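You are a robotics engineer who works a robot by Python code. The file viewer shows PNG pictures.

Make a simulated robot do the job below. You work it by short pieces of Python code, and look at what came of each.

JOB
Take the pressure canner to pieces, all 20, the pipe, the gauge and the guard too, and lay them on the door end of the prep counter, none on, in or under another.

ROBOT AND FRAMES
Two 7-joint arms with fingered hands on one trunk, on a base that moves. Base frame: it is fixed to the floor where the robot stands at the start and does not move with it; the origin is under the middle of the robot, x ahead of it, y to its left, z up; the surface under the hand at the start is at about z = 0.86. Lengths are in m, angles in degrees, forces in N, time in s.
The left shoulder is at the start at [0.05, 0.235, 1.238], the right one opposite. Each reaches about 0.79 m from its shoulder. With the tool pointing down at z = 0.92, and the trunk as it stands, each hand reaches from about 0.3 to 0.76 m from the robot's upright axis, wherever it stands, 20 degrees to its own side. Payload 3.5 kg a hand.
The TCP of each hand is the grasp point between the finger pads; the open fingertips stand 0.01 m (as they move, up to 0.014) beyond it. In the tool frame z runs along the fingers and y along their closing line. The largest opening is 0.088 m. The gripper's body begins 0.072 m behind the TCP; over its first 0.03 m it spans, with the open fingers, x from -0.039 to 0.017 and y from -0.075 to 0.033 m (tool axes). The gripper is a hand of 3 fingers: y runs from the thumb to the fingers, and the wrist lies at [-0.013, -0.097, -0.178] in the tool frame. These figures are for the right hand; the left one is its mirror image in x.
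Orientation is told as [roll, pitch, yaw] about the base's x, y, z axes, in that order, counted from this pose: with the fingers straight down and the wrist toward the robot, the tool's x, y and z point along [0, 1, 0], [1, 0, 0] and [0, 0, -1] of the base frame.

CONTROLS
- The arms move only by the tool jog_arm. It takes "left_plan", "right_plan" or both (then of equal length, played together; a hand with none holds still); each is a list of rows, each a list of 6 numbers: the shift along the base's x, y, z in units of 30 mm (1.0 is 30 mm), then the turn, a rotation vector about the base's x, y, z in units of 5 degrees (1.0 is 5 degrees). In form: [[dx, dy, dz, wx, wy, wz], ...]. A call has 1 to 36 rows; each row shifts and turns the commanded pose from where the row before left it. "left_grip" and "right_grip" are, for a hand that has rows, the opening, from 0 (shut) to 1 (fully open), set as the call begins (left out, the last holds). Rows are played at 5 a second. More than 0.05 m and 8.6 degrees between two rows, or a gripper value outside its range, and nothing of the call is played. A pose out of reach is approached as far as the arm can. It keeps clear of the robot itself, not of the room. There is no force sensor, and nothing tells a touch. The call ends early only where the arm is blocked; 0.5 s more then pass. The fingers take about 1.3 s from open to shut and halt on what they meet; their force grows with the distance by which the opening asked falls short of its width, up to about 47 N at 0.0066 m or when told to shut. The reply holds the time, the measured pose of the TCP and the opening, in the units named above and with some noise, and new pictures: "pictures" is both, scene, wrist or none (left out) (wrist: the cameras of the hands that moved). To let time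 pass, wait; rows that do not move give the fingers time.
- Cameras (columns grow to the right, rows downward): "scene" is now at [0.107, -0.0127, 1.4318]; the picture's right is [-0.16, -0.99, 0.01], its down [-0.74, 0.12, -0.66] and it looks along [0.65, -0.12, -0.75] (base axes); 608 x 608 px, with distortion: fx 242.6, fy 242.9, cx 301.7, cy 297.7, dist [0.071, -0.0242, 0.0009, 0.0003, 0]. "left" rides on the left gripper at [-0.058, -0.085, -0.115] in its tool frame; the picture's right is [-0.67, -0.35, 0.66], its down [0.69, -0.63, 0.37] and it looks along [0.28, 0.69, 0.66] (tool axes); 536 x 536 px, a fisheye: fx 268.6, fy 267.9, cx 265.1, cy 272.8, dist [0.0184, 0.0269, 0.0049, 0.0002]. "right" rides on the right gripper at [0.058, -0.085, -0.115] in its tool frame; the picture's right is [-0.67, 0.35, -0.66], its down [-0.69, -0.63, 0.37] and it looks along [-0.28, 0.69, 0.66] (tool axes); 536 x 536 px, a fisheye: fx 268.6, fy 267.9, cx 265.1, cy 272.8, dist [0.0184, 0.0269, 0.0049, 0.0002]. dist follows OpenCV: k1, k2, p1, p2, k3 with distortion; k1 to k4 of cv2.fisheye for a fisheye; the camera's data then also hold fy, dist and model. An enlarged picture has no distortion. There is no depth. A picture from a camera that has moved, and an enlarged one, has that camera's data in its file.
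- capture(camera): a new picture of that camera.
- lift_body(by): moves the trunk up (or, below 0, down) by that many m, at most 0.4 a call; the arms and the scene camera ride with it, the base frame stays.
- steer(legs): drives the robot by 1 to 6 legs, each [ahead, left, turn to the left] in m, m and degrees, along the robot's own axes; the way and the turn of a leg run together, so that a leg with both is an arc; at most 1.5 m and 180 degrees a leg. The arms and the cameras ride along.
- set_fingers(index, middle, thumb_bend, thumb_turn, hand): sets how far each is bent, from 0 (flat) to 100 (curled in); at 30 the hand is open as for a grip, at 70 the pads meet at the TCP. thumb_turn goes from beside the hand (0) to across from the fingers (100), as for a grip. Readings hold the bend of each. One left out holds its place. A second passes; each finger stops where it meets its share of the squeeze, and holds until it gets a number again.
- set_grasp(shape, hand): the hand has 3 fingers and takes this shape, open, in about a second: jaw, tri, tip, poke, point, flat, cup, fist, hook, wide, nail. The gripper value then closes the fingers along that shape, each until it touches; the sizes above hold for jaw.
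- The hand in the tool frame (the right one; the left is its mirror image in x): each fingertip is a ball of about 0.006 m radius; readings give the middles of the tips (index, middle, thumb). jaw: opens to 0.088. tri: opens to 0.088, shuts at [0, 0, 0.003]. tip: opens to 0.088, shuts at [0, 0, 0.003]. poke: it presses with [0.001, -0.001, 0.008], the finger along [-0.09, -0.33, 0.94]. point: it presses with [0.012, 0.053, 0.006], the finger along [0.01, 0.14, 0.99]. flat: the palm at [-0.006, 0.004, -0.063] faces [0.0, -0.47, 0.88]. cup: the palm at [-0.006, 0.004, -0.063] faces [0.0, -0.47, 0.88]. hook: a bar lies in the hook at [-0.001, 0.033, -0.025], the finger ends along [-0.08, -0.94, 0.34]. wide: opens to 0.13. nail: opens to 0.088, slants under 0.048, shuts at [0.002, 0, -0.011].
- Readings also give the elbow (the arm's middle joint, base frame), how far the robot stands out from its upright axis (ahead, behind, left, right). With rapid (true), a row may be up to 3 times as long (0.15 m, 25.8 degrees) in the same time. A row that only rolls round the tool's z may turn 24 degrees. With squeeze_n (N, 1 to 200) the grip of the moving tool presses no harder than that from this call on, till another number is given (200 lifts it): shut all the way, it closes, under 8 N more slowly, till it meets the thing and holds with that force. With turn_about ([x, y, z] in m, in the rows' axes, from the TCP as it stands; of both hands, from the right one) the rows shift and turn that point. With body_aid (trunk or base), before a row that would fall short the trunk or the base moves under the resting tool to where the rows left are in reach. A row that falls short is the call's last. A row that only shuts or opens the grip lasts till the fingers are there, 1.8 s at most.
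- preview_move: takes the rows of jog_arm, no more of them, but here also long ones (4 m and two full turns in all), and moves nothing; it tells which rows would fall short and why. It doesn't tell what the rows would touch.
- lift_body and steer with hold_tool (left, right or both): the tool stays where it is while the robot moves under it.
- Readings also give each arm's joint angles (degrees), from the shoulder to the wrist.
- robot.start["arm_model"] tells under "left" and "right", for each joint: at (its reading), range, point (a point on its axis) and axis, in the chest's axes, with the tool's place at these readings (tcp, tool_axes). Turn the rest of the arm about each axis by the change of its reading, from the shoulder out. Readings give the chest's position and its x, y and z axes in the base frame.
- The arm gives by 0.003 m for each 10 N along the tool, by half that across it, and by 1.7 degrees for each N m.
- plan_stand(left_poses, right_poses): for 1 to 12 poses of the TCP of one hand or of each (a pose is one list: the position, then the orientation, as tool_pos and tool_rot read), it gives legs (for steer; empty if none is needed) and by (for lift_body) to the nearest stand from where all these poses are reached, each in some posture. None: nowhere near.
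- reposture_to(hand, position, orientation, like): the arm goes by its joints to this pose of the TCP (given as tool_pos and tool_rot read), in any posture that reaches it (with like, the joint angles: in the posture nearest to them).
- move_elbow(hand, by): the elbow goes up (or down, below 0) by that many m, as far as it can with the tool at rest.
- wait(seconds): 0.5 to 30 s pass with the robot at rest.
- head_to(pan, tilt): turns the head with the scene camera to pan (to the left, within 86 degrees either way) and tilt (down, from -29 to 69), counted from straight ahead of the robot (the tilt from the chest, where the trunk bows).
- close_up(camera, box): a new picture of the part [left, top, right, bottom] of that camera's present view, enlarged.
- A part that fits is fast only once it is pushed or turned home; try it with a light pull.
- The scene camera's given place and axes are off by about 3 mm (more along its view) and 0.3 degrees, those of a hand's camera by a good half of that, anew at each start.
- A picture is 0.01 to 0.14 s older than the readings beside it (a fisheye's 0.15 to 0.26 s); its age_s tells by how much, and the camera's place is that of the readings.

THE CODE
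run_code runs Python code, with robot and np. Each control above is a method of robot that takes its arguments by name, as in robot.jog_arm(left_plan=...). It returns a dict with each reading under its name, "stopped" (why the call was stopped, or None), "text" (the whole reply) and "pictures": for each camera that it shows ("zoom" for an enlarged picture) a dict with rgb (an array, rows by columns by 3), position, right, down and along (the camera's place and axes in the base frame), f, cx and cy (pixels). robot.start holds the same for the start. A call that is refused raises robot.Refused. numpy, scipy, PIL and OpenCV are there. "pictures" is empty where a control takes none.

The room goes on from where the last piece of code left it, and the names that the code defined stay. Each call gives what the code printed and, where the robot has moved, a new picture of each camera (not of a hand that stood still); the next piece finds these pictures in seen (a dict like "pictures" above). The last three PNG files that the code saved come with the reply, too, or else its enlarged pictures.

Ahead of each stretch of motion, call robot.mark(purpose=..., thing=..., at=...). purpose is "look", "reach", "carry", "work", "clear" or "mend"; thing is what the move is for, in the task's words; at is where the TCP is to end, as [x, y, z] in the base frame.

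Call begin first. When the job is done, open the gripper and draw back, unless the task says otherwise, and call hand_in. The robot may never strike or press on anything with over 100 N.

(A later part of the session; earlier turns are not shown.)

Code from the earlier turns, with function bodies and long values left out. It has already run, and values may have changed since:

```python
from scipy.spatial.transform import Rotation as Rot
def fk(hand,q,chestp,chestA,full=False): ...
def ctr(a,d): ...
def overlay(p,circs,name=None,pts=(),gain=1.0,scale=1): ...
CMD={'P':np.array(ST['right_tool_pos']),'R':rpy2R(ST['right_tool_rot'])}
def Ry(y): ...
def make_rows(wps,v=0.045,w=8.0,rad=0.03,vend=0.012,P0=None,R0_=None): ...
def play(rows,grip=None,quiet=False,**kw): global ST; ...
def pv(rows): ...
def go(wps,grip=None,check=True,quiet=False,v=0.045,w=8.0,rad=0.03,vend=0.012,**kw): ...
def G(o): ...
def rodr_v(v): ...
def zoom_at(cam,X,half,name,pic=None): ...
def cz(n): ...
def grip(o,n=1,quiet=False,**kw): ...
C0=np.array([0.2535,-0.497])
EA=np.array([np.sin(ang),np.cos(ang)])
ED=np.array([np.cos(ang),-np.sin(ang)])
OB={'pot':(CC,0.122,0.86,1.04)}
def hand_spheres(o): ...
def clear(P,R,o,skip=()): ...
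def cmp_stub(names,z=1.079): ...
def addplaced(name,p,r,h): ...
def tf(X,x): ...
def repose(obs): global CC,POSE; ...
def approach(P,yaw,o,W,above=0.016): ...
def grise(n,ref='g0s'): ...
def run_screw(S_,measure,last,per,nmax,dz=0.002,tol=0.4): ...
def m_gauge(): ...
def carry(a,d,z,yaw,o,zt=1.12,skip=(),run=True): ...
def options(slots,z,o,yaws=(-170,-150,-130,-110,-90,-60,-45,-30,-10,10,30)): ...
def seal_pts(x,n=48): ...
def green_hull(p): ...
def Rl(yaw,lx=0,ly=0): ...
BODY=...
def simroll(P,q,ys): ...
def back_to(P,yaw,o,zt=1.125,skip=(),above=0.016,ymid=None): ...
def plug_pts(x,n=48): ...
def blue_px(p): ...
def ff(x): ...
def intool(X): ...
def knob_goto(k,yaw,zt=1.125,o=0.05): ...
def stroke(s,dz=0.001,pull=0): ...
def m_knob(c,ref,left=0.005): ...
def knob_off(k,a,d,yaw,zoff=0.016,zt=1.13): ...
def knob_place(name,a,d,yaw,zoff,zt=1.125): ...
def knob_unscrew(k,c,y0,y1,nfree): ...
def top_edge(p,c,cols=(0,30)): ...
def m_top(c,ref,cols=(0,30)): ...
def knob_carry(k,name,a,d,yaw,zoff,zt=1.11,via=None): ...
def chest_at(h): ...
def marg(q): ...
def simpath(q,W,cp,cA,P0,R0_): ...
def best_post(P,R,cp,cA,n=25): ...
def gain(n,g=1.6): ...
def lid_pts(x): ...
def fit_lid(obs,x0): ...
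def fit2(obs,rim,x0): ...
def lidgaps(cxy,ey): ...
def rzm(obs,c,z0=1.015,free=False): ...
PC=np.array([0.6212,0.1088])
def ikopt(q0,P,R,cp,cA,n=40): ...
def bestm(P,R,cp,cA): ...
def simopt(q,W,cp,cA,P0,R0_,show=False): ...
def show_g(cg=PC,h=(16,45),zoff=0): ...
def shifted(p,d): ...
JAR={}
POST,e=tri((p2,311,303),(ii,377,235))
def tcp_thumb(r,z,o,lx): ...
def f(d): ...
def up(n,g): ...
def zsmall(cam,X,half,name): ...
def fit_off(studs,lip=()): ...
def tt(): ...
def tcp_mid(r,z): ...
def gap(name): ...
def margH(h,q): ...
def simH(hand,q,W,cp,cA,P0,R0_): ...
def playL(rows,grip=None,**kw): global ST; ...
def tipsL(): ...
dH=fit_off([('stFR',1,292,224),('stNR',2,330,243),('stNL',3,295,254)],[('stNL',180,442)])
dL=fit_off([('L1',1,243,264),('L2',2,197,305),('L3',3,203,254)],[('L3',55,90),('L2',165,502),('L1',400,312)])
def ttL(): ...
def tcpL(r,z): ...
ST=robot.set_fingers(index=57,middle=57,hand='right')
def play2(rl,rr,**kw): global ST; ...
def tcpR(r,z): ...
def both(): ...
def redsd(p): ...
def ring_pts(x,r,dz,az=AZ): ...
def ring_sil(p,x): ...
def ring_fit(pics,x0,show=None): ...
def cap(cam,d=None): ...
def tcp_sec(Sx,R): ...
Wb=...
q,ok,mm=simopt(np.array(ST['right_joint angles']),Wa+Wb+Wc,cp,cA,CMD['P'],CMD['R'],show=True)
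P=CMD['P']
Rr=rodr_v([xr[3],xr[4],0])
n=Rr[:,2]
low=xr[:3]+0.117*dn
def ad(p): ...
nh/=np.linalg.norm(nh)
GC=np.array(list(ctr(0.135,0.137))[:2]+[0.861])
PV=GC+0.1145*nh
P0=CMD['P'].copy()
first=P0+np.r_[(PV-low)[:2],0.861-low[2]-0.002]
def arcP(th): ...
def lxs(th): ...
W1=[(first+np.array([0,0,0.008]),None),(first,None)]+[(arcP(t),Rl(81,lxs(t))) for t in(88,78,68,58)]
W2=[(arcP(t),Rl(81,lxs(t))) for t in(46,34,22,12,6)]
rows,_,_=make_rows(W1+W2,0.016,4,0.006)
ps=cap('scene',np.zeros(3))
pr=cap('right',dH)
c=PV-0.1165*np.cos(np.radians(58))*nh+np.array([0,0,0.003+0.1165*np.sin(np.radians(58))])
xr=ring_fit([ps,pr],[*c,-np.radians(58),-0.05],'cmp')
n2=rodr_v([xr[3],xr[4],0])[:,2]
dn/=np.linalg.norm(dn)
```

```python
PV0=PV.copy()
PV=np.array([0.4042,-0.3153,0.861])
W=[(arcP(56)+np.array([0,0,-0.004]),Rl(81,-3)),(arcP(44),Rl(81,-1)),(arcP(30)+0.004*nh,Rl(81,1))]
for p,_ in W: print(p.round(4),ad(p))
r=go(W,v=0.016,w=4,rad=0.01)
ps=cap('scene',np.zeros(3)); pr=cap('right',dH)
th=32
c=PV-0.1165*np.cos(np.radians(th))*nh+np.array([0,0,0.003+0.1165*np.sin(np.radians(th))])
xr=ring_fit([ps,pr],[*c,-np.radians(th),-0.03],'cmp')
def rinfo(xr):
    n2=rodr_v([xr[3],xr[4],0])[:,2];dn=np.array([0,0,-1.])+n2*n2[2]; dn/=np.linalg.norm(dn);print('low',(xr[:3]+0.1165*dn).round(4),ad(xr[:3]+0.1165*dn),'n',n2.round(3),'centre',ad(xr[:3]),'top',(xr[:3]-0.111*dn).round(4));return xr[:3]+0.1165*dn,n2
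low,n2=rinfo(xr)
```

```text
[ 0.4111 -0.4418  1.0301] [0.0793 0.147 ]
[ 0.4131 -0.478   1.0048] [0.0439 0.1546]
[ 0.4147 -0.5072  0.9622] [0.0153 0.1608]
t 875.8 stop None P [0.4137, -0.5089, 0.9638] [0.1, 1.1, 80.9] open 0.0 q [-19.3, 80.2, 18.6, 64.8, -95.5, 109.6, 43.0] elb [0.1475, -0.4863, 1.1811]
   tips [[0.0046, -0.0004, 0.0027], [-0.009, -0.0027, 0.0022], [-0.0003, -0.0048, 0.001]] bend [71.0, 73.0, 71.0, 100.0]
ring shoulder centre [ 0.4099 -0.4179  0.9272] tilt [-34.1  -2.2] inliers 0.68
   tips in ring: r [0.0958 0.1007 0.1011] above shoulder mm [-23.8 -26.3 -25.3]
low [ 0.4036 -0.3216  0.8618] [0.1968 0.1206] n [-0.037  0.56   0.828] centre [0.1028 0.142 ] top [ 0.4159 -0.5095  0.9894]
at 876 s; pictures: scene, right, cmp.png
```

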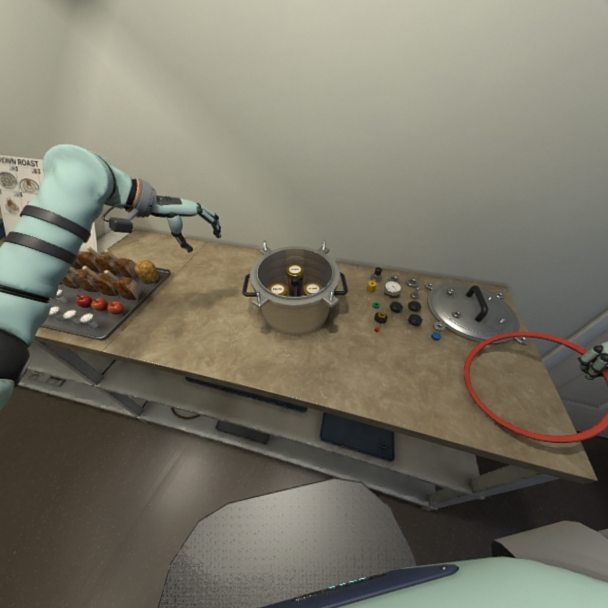

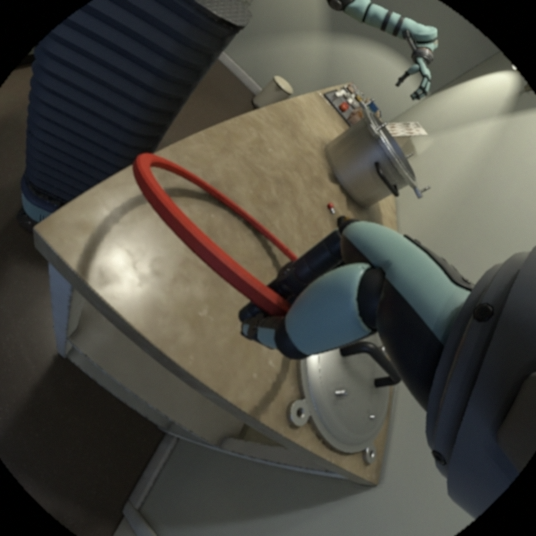

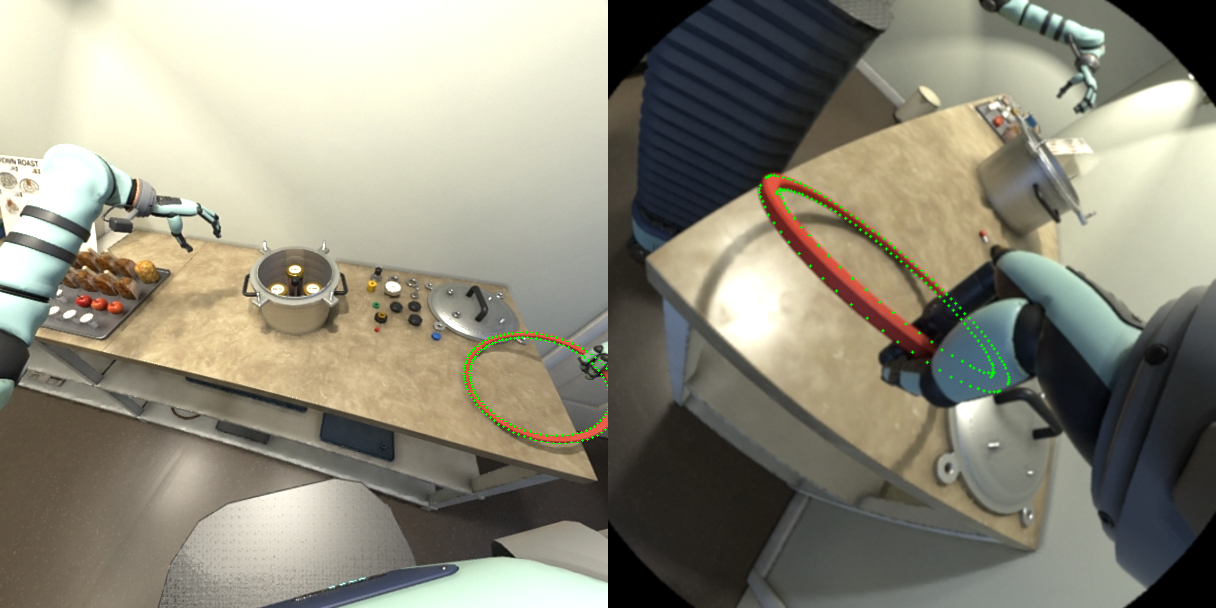

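```python
def P3(a,d,z): return np.array(list(ctr(a,d))[:2]+[z])
W=[(P3(-0.002,0.165,0.930),Rl(81,2)),(P3(0.002,0.165,0.905),Rl(81,3)),(P3(0.018,0.162,0.888),Rl(81,3)),(P3(0.030,0.160,0.878),Rl(81,3))]
r=go(W,v=0.012,w=4,rad=0.01,vend=0.006)
ps=cap('scene',np.zeros(3)); pr=cap('right',dH)
xr=ring_fit([ps,pr],[GC[0],GC[1],0.882,-np.radians(9),0],'cmp')
low,n2=rinfo(xr)
```

```text
t 878.1 stop None P [0.4157, -0.4948, 0.8782] [0.0, 3.0, 81.0] open 0.0 q [-12.0, 72.4, 9.0, 63.5, -99.0, 100.5, 44.9] elb [0.1539, -0.4745, 1.1336]
   tips [[0.0062, -0.0004, 0.0015], [-0.0108, -0.0027, 0.0027], [-0.0012, -0.002, 0.0005]] bend [71.0, 72.0, 73.0, 100.0]
ring shoulder centre [ 0.4104 -0.3847  0.8856] tilt [-10.2  -0.8] inliers 0.75
   tips in ring: r [0.1081 0.1143 0.1113] above shoulder mm [-28.5 -30.7 -28. ]
low [ 0.4011 -0.2704  0.8649] [0.247  0.1101] n [-0.014  0.177  0.984] centre [0.1356 0.1373] top [ 0.4193 -0.4936  0.9054]
at 878 s; pictures: scene, right, cmp.png
```

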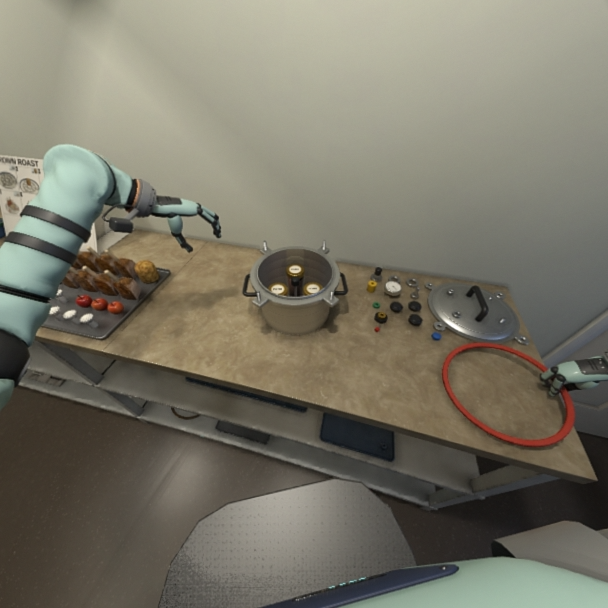

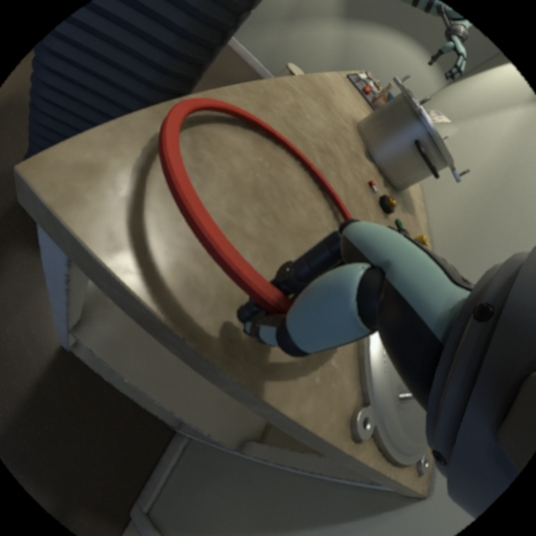

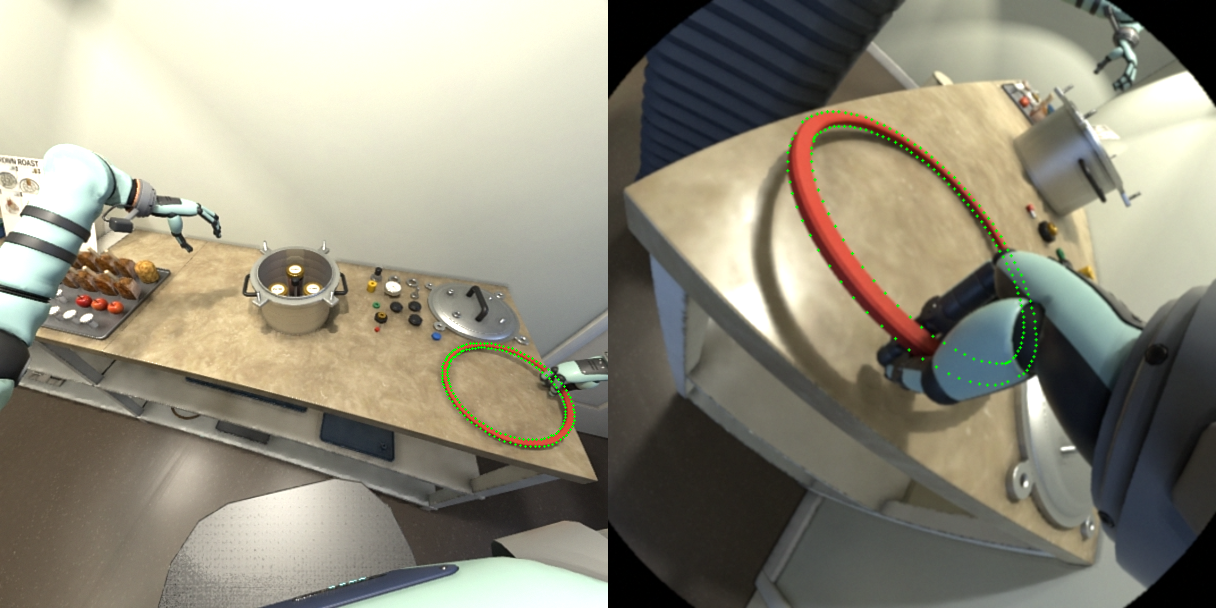

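```python
robot.mark(purpose='clear',thing='gasket',at=[float(v) for v in P3(0.030,0.160,0.874)])
r=play([[0,0,-0.002/0.03,0,0,0],[0,0,-0.002/0.03,0,0,0],[0,0,0,0,0,0]],grip=G(0.006))
ps=cap('scene',np.zeros(3)); pr=cap('right',dH)
xr=ring_fit([ps,pr],[GC[0],GC[1],0.878,-np.radians(6),0],'cmp')
low,n2=rinfo(xr)
```

```text
t 879.1 stop None P [0.4146, -0.4948, 0.8742] [0.2, 2.9, 81.0] open 0.007 q [-11.7, 72.1, 8.6, 63.0, -99.1, 100.2, 44.6] elb [0.1575, -0.4709, 1.1336]
   tips [[0.007, 0.0072, 0.0031], [-0.0105, 0.0073, 0.0036], [-0.0008, -0.011, 0.0018]] bend [70.0, 70.0, 65.0, 100.0]
ring shoulder centre [ 0.4093 -0.3811  0.8791] tilt [-7.4 -0.4] inliers 0.73
   tips in ring: r [0.1056 0.1099 0.125 ] above shoulder mm [-22.  -23.1 -22.4]
low [ 0.4033 -0.2657  0.8641] [0.2519 0.1116] n [-0.007  0.129  0.992] centre [0.1389 0.1356] top [ 0.4149 -0.491   0.8934]
at 879 s; pictures: scene, right, cmp.png
```

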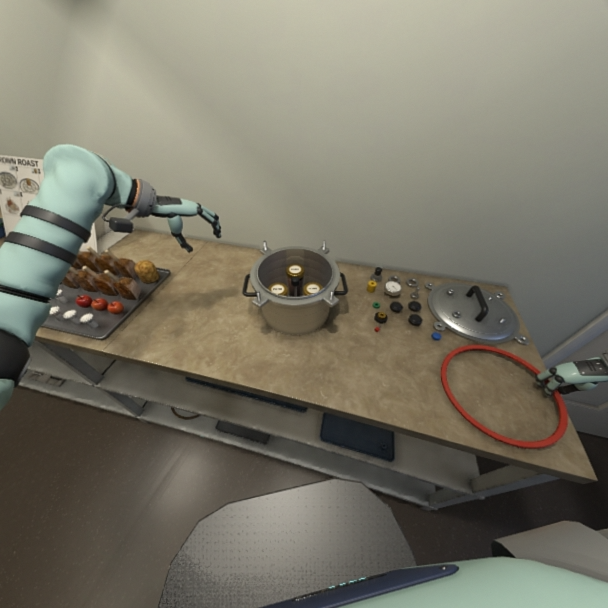

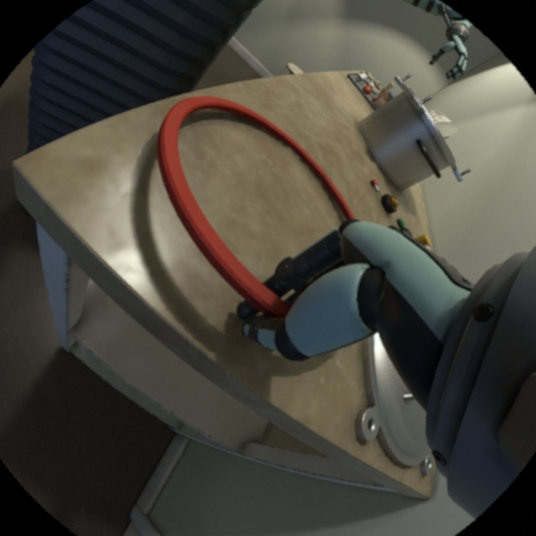

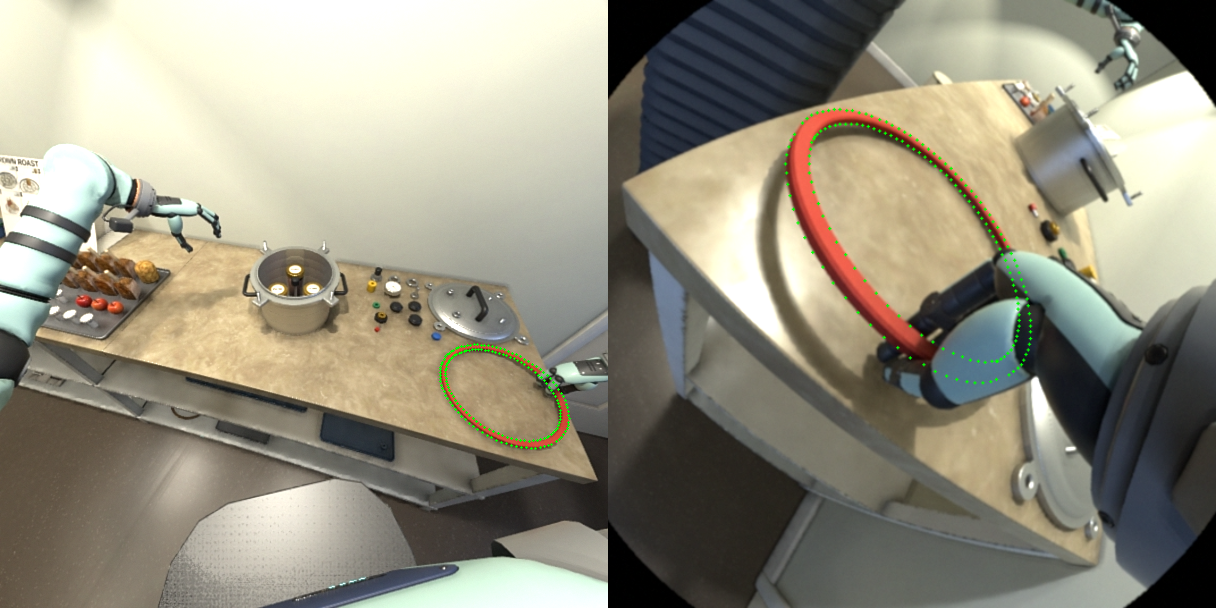

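```python
r=grip(0.011,2)
r=grip(0.032,2)
ps=cap('scene',np.zeros(3)); pr=cap('right',dH)
xr=ring_fit([ps,pr],[GC[0],GC[1],0.868,-np.radians(1),0],'cmp')
low,n2=rinfo(xr)
```

```text
t 879.8 stop None P [0.4147, -0.4948, 0.8742] [0.2, 2.9, 81.0] open 0.0109 q [-11.7, 72.1, 8.6, 63.0, -99.1, 100.2, 44.6] elb [0.1575, -0.4709, 1.1336]
   tips [[0.0056, 0.0117, 0.0033], [-0.0091, 0.0116, 0.004], [0.0005, -0.0131, 0.0019]] bend [65.0, 65.0, 65.0, 100.0]
t 880.8 stop None P [0.4147, -0.4948, 0.8744] [0.1, 2.9, 81.0] open 0.0314 q [-11.7, 72.1, 8.6, 63.0, -99.1, 100.3, 44.6] elb [0.1541, -0.4713, 1.1342]
   tips [[0.0059, 0.0216, 0.0031], [-0.0091, 0.0218, 0.0038], [-0.0012, -0.0234, 0.002]] bend [56.0, 56.0, 57.0, 100.0]
ring shoulder centre [ 0.41   -0.3844  0.8656] tilt [ 0.4 -0.2] inliers 0.78
   tips in ring: r [0.0903 0.0945 0.1357] above shoulder mm [5.2 4.5 8.9]
low [ 0.3586 -0.4889  0.8648] [0.0245 0.1025] n [-0.003 -0.006  1.   ] centre [0.1358 0.1368] top [ 0.4589 -0.2848  0.8664]
at 881 s; pictures: scene, right, cmp.png
```

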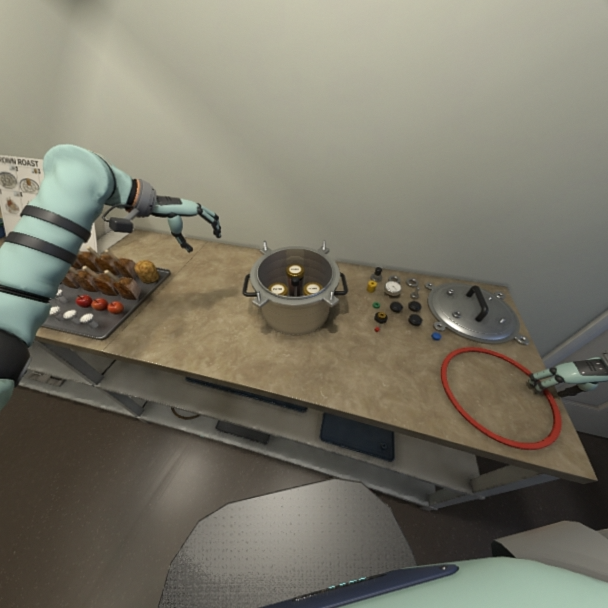

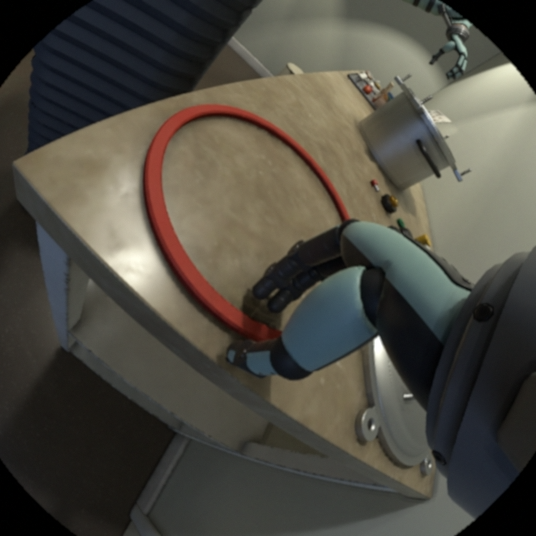

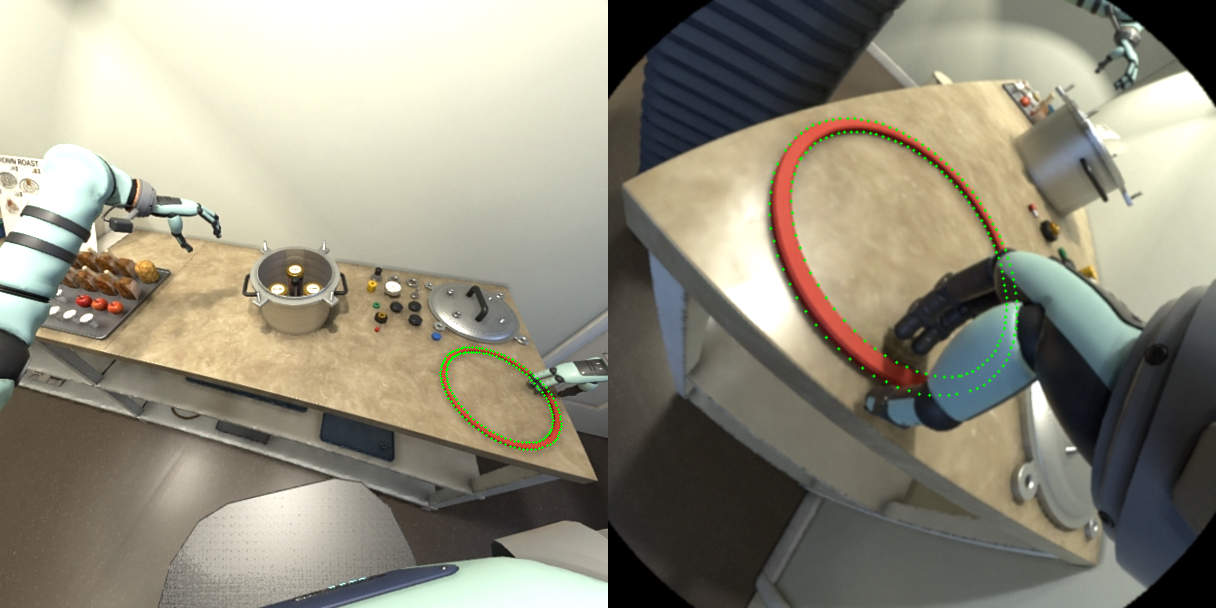

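```python
for k,v in OB.items(): print(k,v)
print(JAR, POST)
zoom_at('scene',np.array([0.621,0.109,0.96]),28,'zs'); gain('zs',1.8)
zoom_at('left',np.array([0.621,0.109,0.96]),70,'zl'); gain('zl',1.8)
```

```text
pot (array([0.6212, 0.1088]), 0.122, 0.86, 1.02)
p_ring1 (array([ 0.7747, -0.2762]), 0.02, 0.86, 0.869)
p_ring2 (array([ 0.7841, -0.217 ]), 0.02, 0.86, 0.869)
p_weight (array([ 0.7936, -0.1577]), 0.02, 0.86, 0.903)
p_pipe (array([ 0.7105, -0.266 ]), 0.013, 0.86, 0.903)
pothandle-10 (array([0.5704, 0.2233]), 0.01, 0.956, 0.978)
pothandle-11 (array([0.568 , 0.2421]), 0.01, 0.956, 0.978)
pothandle-12 (array([0.5858, 0.2444]), 0.01, 0.956, 0.978)
pothandle-13 (array([0.6037, 0.2467]), 0.01, 0.956, 0.978)
pothandle-14 (array([0.6216, 0.249 ]), 0.01, 0.956, 0.978)
pothandle-15 (array([0.6394, 0.2513]), 0.01, 0.956, 0.978)
pothandle-16 (array([0.6418, 0.2325]), 0.01, 0.956, 0.978)
pothandle10 (array([ 0.6011, -0.0147]), 0.01, 0.956, 0.978)
pothandle11 (array([ 0.6035, -0.0336]), 0.01, 0.956, 0.978)
pothandle12 (array([ 0.6213, -0.0313]), 0.01, 0.956, 0.978)
pothandle13 (array([ 0.6392, -0.029 ]), 0.01, 0.956, 0.978)
pothandle14 (array([ 0.657 , -0.0267]), 0.01, 0.956, 0.978)
pothandle15 (array([ 0.6749, -0.0244]), 0.01, 0.956, 0.978)
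pothandle16 (array([ 0.6725, -0.0056]), 0.01, 0.956, 0.978)
p_gauge (array([ 0.7169, -0.1941]), 0.027, 0.86, 0.896)
p_seal (array([ 0.6612, -0.1422]), 0.011, 0.86, 0.869)
p_guard (array([ 0.7268, -0.1319]), 0.014, 0.86, 0.892)
p_pin (array([ 0.5573, -0.133 ]), 0.016, 0.86, 0.874)
p_plug (array([ 0.5496, -0.291 ]), 0.016, 0.86, 0.881)
studkFL (array([0.7148, 0.2075]), 0.005, 1.0, 1.04)
p_knob1 (array([ 0.6513, -0.2566]), 0.019, 0.86, 0.886)
studkFR (array([0.7351, 0.0347]), 0.005, 1.0, 1.04)
p_knob2 (array([ 0.6454, -0.1979]), 0.019, 0.86, 0.886)
studkNL (array([0.5084, 0.1827]), 0.005, 1.0, 1.04)
p_knob3 (array([ 0.6002, -0.1491]), 0.019, 0.86, 0.886)
studkNR (array([0.5285, 0.0104]), 0.005, 1.0, 1.04)
p_knob4 (array([ 0.595 , -0.2476]), 0.019, 0.86, 0.886)
p_lid (array([ 0.667, -0.426]), 0.122, 0.86, 0.882)
p_lidh0 (array([ 0.6173, -0.4208]), 0.008, 0.86, 0.926)
p_lidh1 (array([ 0.6297, -0.4221]), 0.008, 0.86, 0.926)
p_lidh2 (array([ 0.6421, -0.4234]), 0.008, 0.86, 0.926)
p_lidh3 (array([ 0.6546, -0.4247]), 0.008, 0.86, 0.926)
p_lidh4 (array([ 0.667, -0.426]), 0.008, 0.86, 0.926)
p_lidh5 (array([ 0.6794, -0.4273]), 0.008, 0.86, 0.926)
p_lidh6 (array([ 0.6919, -0.4286]), 0.008, 0.86, 0.926)
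p_lidh7 (array([ 0.7043, -0.4299]), 0.008, 0.86, 0.926)
p_lidh8 (array([ 0.7167, -0.4312]), 0.008, 0.86, 0.926)
{'far': array([0.6769, 0.1162, 0.9733]), 'nearR': array([0.5995, 0.0581, 0.9727]), 'nearL': array([0.5883, 0.1546, 0.9727])} [0.6211 0.109  0.9867]
at 881 s; pictures: zs.png, zl.png
```

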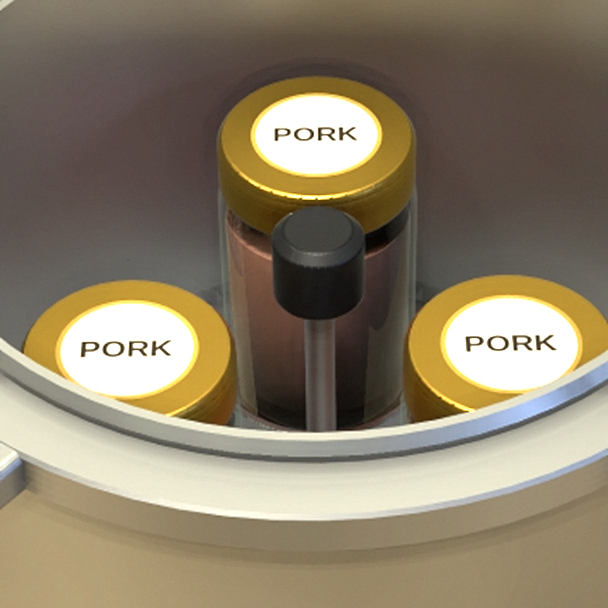

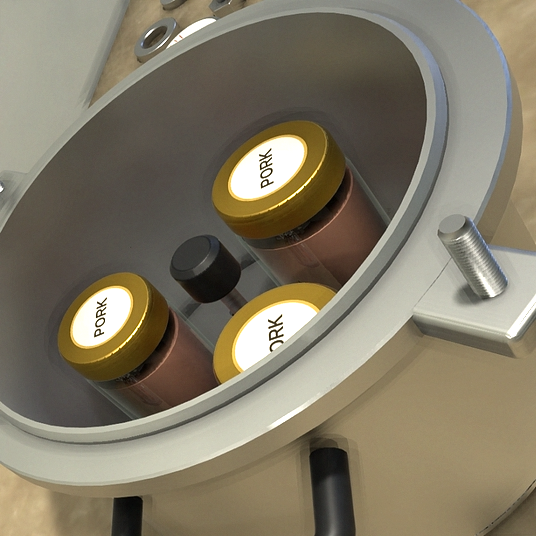

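```python
zs=cz('zs'); zl=shifted(cz('zl'),dL)
cs=[]
for k in('far','nearR'):
    c=JAR[k][:2]
    cs+=[(c,0.0265,0.972),(c,0.0265,0.960),(c,0.028,0.955),(c,0.028,0.885),(c,0.028,0.875),(c,0.0001,0.875)]
overlay(zs,cs,'o1',pts=[POST],gain=1.6,scale=2)
overlay(zl,cs,'o2',pts=[POST],gain=1.6,scale=2);
```

```text
at 881 s; pictures: o1.png, o2.png
```

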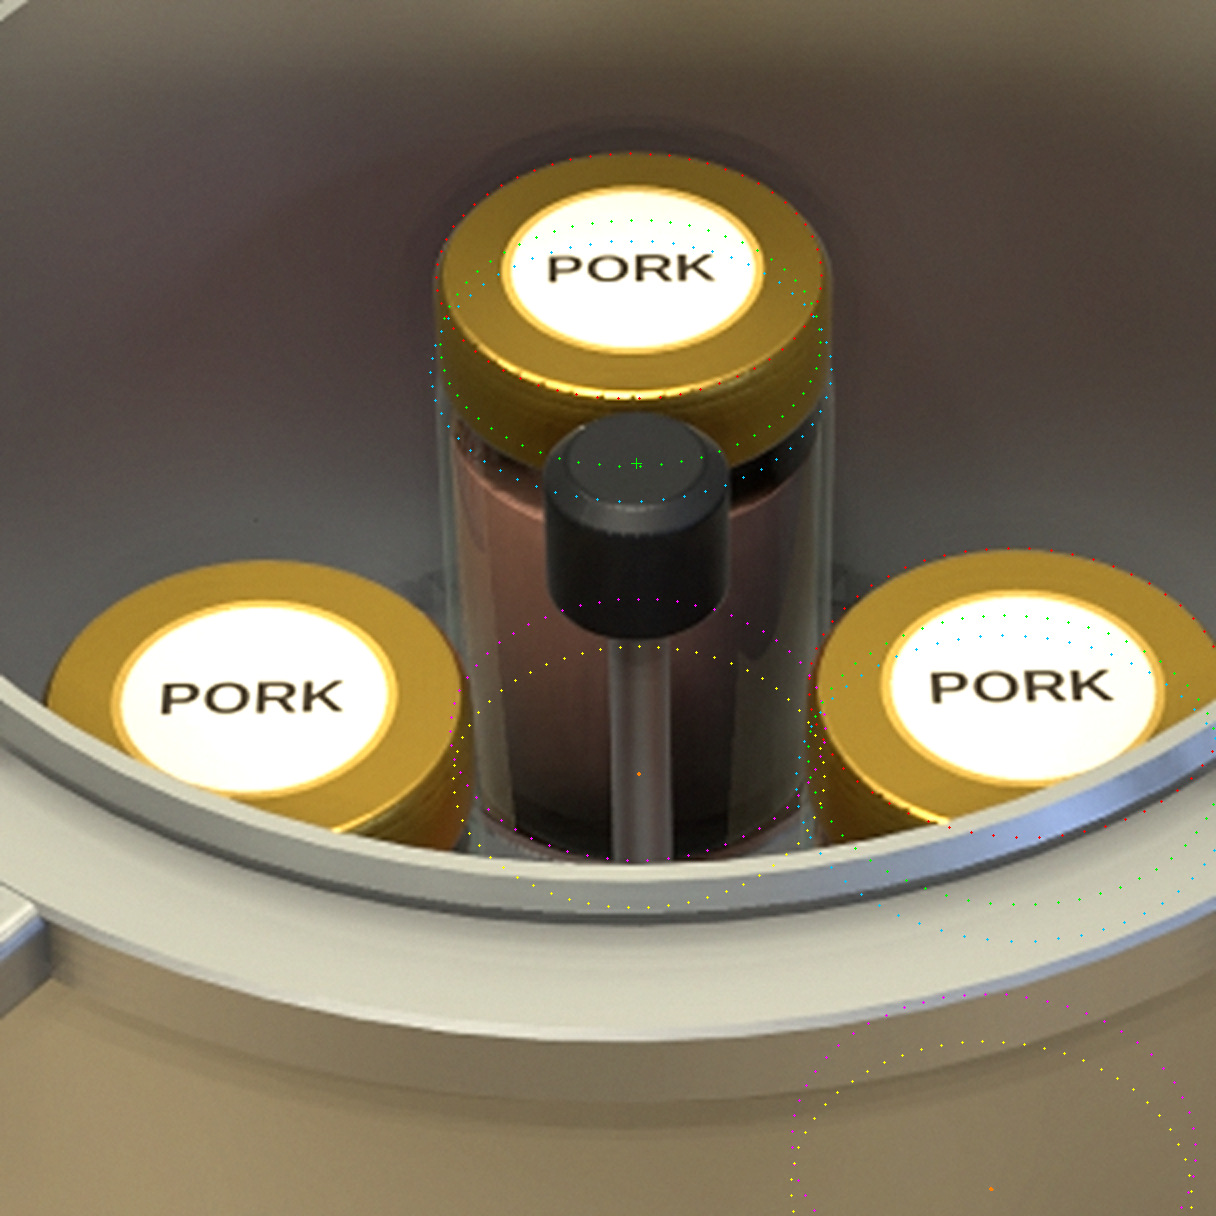

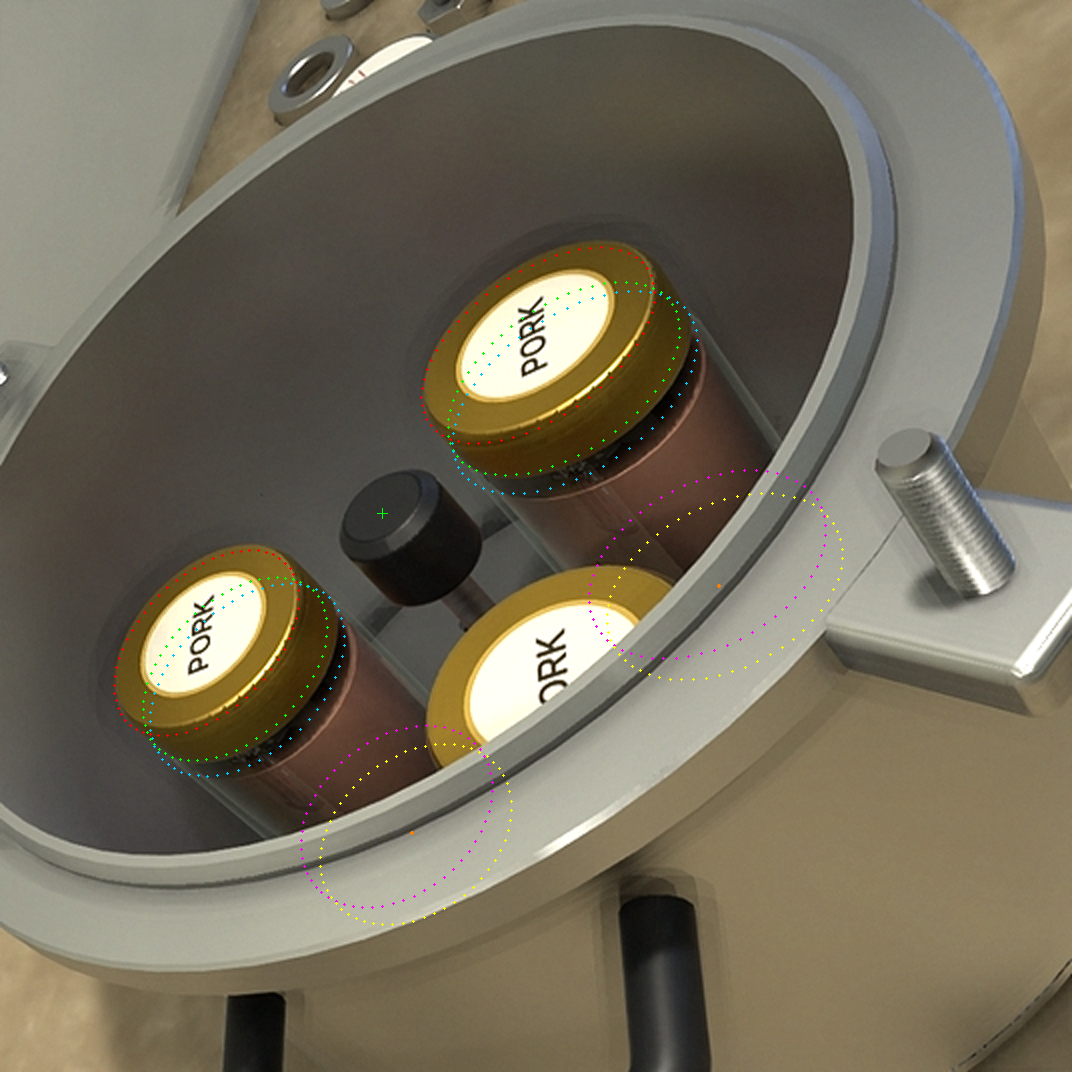

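```python
addplaced('gasket',xr[:2],0.117,0.008)
INP={k:(JAR[k][:2],0.028,0.88,0.973) for k in JAR}; INP['post']=(POST[:2],0.0125,0.88,0.987)
def potclear(P,R,o,skip=()):
    best=[(9,''),(9,'')]
    for j,SP in enumerate((hand_spheres(o),BODY)):
        for c,r in SP:
            X=P+R@np.array(c);rho=np.linalg.norm(X[:2]-PC)
            dr=max(0.100-rho,rho-0.122);dz=X[2]-1.015
            d=(np.hypot(max(dr,0),max(dz,0)) if max(dr,dz)>0 else max(dr,dz))-r
            if d<best[j][0]: best[j]=(round(float(d),4),'potwall')
            for k,(cc_,rr,z0,z1) in list(INP.items())+[(k,v) for k,v in OB.items() if k.startswith('stud')]:
                if k in skip: continue
                dr=np.linalg.norm(X[:2]-cc_)-rr;dz=max(X[2]-z1,z0-X[2])
                d=(np.hypot(max(dr,0),max(dz,0)) if max(dr,dz)>0 else max(dr,dz))-r
                if d<best[j][0]: best[j]=(round(float(d),4),k)
    return best
for k in JAR:
    print(k)
    for yaw in range(-90,150,15):
        res=[potclear(np.r_[JAR[k][:2],z],Ry(yaw),0.074,(k,)) for z in(0.957,0.97,0.99,1.01,1.03)]
        f=min(b[0] for b in res);b_=min(b[1] for b in res)
        if f[0]>0: print('  ',yaw,f,b_)
for a,d in((0.50,0.485),(0.50,0.41),(0.575,0.48)):
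    print((a,d),P3(a,d,0.94).round(3))
    for yaw in range(-30,100,15):
        res=[clear(P3(a,d,z),Ry(yaw),0.072) for z in(0.938,0.96,0.99,1.02,1.06)]
        f=min(b[0] for b in res);b_=min(b[1] for b in res)
        print('  ',yaw,round(f[0],3),f[1],round(b_[0],3),b_[1])
print([ (j['range']) for j in robot.start['arm_model']['right']['joints']] if 'joints' in robot.start['arm_model']['right'] else robot.start['arm_model']['right'].keys())
```

```text
far
   -90 (0.0088, 'potwall') (0.012, 'potwall')
   -75 (0.0054, 'potwall') (0.0116, 'studkFL')
   90 (0.0025, 'potwall') (0.0123, 'potwall')
   105 (0.0089, 'potwall') (0.0092, 'studkFR')
   120 (0.0002, 'potwall') (0.0053, 'potwall')
nearR
   -30 (0.0038, 'potwall') (0.0134, 'potwall')
   -15 (0.0092, 'potwall') (0.01, 'potwall')
   0 (0.0007, 'potwall') (0.0059, 'potwall')
   135 (0.0014, 'potwall') (0.0065, 'potwall')
nearL
   15 (0.001, 'potwall') (0.0058, 'potwall')
   30 (0.0099, 'potwall') (0.0127, 'potwall')
   45 (0.0042, 'potwall') (0.0206, 'potwall')
(0.5, 0.485) [ 0.811 -0.079  0.94 ]
   -30 -0.005 wall 0.0 studkFR
   -15 -0.007 wall 0.003 studkFR
   0 -0.008 wall 0.019 wall
   15 -0.006 wall 0.016 wall
   30 -0.001 wall 0.015 wall
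   45 0.007 wall 0.015 wall
   60 0.018 wall 0.007 wall
   75 0.031 wall -0.019 wall
   90 0.032 p_weight -0.044 wall
(0.5, 0.41) [ 0.737 -0.068  0.94 ]
   -30 0.005 pothandle15 0.011 pot
   -15 0.013 pothandle15 0.011 pot
   0 0.025 pothandle15 0.011 pot
   15 0.039 pothandle15 0.016 pot
   30 0.049 p_guard 0.034 pot
   45 0.043 p_guard 0.05 pothandle15
   60 0.039 p_guard 0.059 pothandle15
   75 0.038 p_guard 0.056 wall
   90 0.036 pot 0.031 wall
(0.575, 0.48) [ 0.818 -0.005  0.94 ]
   -30 -0.0 wall -0.011 studkFR
   -15 -0.002 wall -0.003 studkFR
   0 -0.003 wall -0.002 studkFR
   15 -0.001 wall -0.001 studkFR
   30 0.004 wall 0.014 pot
   45 0.012 wall 0.02 wall
   60 0.023 wall 0.012 wall
   75 0.036 wall -0.014 wall
   90 0.042 wall -0.039 wall
dict_keys(['at', 'range', 'point', 'axis', 'slides', 'tcp', 'tool_axes'])
at 881 s; pictures: none, as the robot has not moved
```

```python
print(robot.start['arm_model']['right']['range'])
print({k:v for k,v in ST.items() if 'chest' in k or 'joint' in k})
JP={'far':(0.50,0.475),'nearL':(0.575,0.47),'nearR':(0.50,0.40)}
JY={'far':100,'nearL':34,'nearR':-18}
def longrows(W,P0=None,R0=None):
    P=np.array(CMD['P'] if P0 is None else P0);R=CMD['R'] if R0 is None else R0;rows=[]
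    for p,y in W:
        Rn=R if y is None else (Ry(y) if np.isscalar(y) else y)
        rows.append(list((np.array(p)-P)/0.03)+list(np.degrees(Rot.from_matrix(Rn@R.T).as_rotvec())/5));P=np.array(p);R=Rn
    return rows
W=[(P3(0.03,0.16,0.95),81)]
for k in('far','nearL','nearR'):
    c=JAR[k][:2]
    W+=[(np.r_[c,1.10],JY[k]),(np.r_[c,0.955],JY[k]),(np.r_[c,1.13],JY[k]),(P3(*JP[k],1.12),50),(P3(*JP[k],0.936),50),(P3(*JP[k],1.08),50)]
    print(k,pv(longrows(W))[:600])
```

```text
[[-66.0, 170.0], [-23.0, 147.0], [-147.0, 147.0], [2.0, 144.0], [-164.0, 164.0], [-164.0, 164.0], [-172.0, 172.0]]
{'left_joint angles': [69.2, 34.7, -23.1, 66.1, 110.2, -92.7, -7.1], 'right_joint angles': [-11.7, 72.1, 8.6, 63.0, -99.1, 100.3, 44.6], "right joints allow a turn about the tool's z of": [100.0, -220.0], 'chest position': [-0.0044, 0.0292, 1.2256], 'chest axes': [[0.962, 0.2645, -0.0672], [-0.265, 0.9642, 0.0014], [0.0652, 0.0164, 0.9977]]}
far right hand would fall short: row 2, 3, 4, 5, 6, 7 (row 2: the arm is stretched; short by 0.05 m and 1.0 degrees; no clear posture reaches the last pose from here; it does with the base 0.1 m ahead and 0.0 to the left; with body_aid the robot looks for a place from which the rows are in reach)
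nearL right hand would fall short: row 2, 3, 4, 5, 6, 7, 8, 9, 10, 11, 12, 13 (row 2: the arm is stretched; short by 0.05 m and 1.0 degrees; no clear posture reaches the last pose from here; it does with the base 0.1 m ahead and 0.0 to the left; with body_aid the robot looks for a place from which the rows are in reach)
nearR right hand would fall short: row 2, 3, 4, 5, 6, 7, 8, 9, 10, 11, 12, 13, 14, 15, 16, 17 (row 2: the arm is stretched; short by 0.05 m and 1.0 degrees; another posture of the arm reaches the last pose; with body_aid the robot looks for a place from which the rows are in reach)
at 881 s; pictures: scene
```

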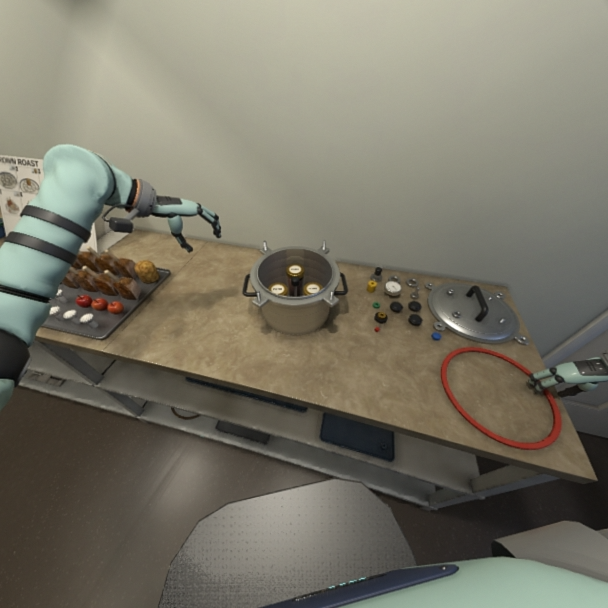

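```python
cp=np.array(ST['chest position']);cA=np.array(ST['chest axes']);q0=np.array(ST['right_joint angles'])
p,r_,pts,axs=fk('right',q0,cp,cA,True);print(pts.round(3),p.round(4))
SH=pts[1];WR=r_.T@(pts[5]-p);print('wrist in tool',WR.round(3))
L1=np.linalg.norm(pts[3]-pts[1]);L2=np.linalg.norm(pts[5]-pts[3]);print(L1,L2)
def wd(P,R): return np.linalg.norm(P+R@WR-SH)
print('far yaw100',wd(np.r_[JAR['far'][:2],1.10],Ry(100)),wd(np.r_[JAR['far'][:2],0.955],Ry(100)))
out=[]
for yaw in range(55,105,5):
  for lx in(-10,-5,0,5):
    for ly in(-25,-20,-15,-10,-5,0,5,10,15,20,25):
        R=Rl(yaw,lx,ly)
        w_=max(wd(np.r_[JAR['far'][:2],z],R) for z in(0.958,1.11))
        if w_>0.585: continue
        res=[potclear(np.r_[JAR['far'][:2],z],R,0.070,('far',)) for z in(0.958,0.97,0.99,1.01,1.03)]
        f=min(b[0] for b in res);b_=min(b[1] for b in res)
        out.append((min(f[0],b_[0]),yaw,lx,ly,round(w_,3),f,b_))
out.sort(reverse=True)
for o in out[:25]: print(o)
```

```text
[[ 0.077 -0.128  1.224]
 [ 0.091 -0.194  1.224]
 [ 0.102 -0.28   1.198]
 [ 0.156 -0.476  1.134]
 [ 0.231 -0.529  1.106]
 [ 0.411 -0.585  1.061]
 [ 0.416 -0.554  1.015]] [ 0.4127 -0.4957  0.8783]
wrist in tool [-0.013 -0.097 -0.178]
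0.30252260865742897 0.28730145255986506
far yaw100 0.6543812395359381 0.6585937234630583
(0.008, 85, 0, -20, np.float64(0.58), (0.008, 'potwall'), (0.0084, 'potwall'))
(0.0079, 85, 5, -25, np.float64(0.573), (0.0081, 'potwall'), (0.0079, 'potwall'))
(0.0072, 90, 5, -25, np.float64(0.577), (0.0109, 'potwall'), (0.0072, 'potwall'))
(0.0069, 95, 5, -25, np.float64(0.582), (0.0138, 'potwall'), (0.0069, 'potwall'))
(0.0056, 80, -5, -15, np.float64(0.58), (0.0056, 'potwall'), (0.0079, 'potwall'))
(0.0055, 80, 5, -25, np.float64(0.57), (0.0055, 'potwall'), (0.0086, 'potwall'))
(0.0054, 80, 0, -20, np.float64(0.574), (0.0054, 'potwall'), (0.0091, 'potwall'))
(0.0042, 80, 5, -20, np.float64(0.582), (0.0042, 'potwall'), (0.0159, 'post'))
(0.0038, 75, -10, -10, np.float64(0.579), (0.0038, 'potwall'), (0.0057, 'potwall'))
(0.0033, 75, -5, -15, np.float64(0.574), (0.0033, 'potwall'), (0.0086, 'potwall'))
(0.0031, 75, 0, -20, np.float64(0.57), (0.0031, 'potwall'), (0.0099, 'potwall'))
(0.003, 75, 5, -25, np.float64(0.568), (0.003, 'potwall'), (0.0094, 'potwall'))
(0.002, 75, 0, -15, np.float64(0.581), (0.002, 'potwall'), (0.0167, 'post'))
(0.0017, 70, -10, -10, np.float64(0.572), (0.0017, 'potwall'), (0.0062, 'potwall'))
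(0.0013, 75, 5, -20, np.float64(0.579), (0.0013, 'potwall'), (0.0136, 'post'))
(0.0012, 70, -5, -15, np.float64(0.568), (0.0012, 'potwall'), (0.0094, 'potwall'))
(0.001, 70, -10, -5, np.float64(0.583), (0.001, 'potwall'), (0.013, 'potwall'))
(0.0009, 70, 0, -20, np.float64(0.567), (0.0009, 'potwall'), (0.0101, 'post'))
(0.0006, 70, 0, -25, np.float64(0.558), (0.0016, 'potwall'), (0.0006, 'potwall'))
(0.0004, 70, -5, -10, np.float64(0.579), (0.0004, 'potwall'), (0.0173, 'post'))
(0.0004, 70, -5, -20, np.float64(0.558), (0.0019, 'potwall'), (0.0004, 'potwall'))
(0.0001, 70, 5, -25, np.float64(0.567), (0.0001, 'potwall'), (0.0075, 'post'))
(-0.0, 75, 0, -25, np.float64(0.56), (0.0038, 'potwall'), (-0.0, 'potwall'))
(-0.0001, 65, -5, -20, np.float64(0.555), (-0.0001, 'potwall'), (0.0011, 'potwall'))
(-0.0001, 65, -10, -10, np.float64(0.565), (-0.0001, 'potwall'), (0.007, 'potwall'))
at 881 s; pictures: none, as the robot has not moved
```

```python
JP={'far':(0.30,0.17),'nearL':(0.30,0.085),'nearR':(0.50,0.405)}
JR={'far':Rl(87,0,-20),'nearL':Ry(34),'nearR':Ry(-18)}
JRP={'far':Rl(87,0,-20),'nearL':Ry(75),'nearR':Ry(22)}
W=[(P3(0.03,0.16,0.95),81)]
for k in('far','nearL','nearR'):
    c=JAR[k][:2]
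    W+=[(np.r_[c,1.10],JR[k]),(np.r_[c,0.958],JR[k]),(np.r_[c,1.125],JR[k]),(P3(*JP[k],1.11),JRP[k]),(P3(*JP[k],0.938),JRP[k]),(P3(*JP[k],1.05),JRP[k])]
    print(k,pv(longrows(W))[:600])
    print([ (round(b[0],3),b[1]) for b in clear(P3(*JP[k],0.938),JRP[k],0.072,('p_gasket',))])
q,ok,mm=simopt(q0,W,cp,cA,CMD['P'],CMD['R'],show=True);print(ok,mm)
```

```text
far every row is in reach
[(np.float64(0.081), 'p_plug'), (np.float64(0.118), 'p_plug')]
nearL right hand would fall short: row 8, 9, 10, 11 (row 8: joint 5, 7 at its end (1 is at the shoulder); short by 0.063 m and 9.0 degrees; another posture of the arm reaches the last pose; with body_aid the robot looks for a place from which the rows are in reach)
[(np.float64(0.149), 'p_pin'), (np.float64(0.177), 'p_plug')]
Traceback (most recent call last):
  File "code240", line 8, in <module>
    print(k,pv(longrows(W))[:600])
            ~~^^^^^^^^^^^^^
  File "code18", line 52, in pv
    t=robot.preview_move(right_plan=rows)['text'].split('\n')[0];return t
      ~~~~~~~~~~~~~~~~~~^^^^^^^^^^^^^^^^^
Refused: row 17 goes too far
at 881 s; pictures: scene
```

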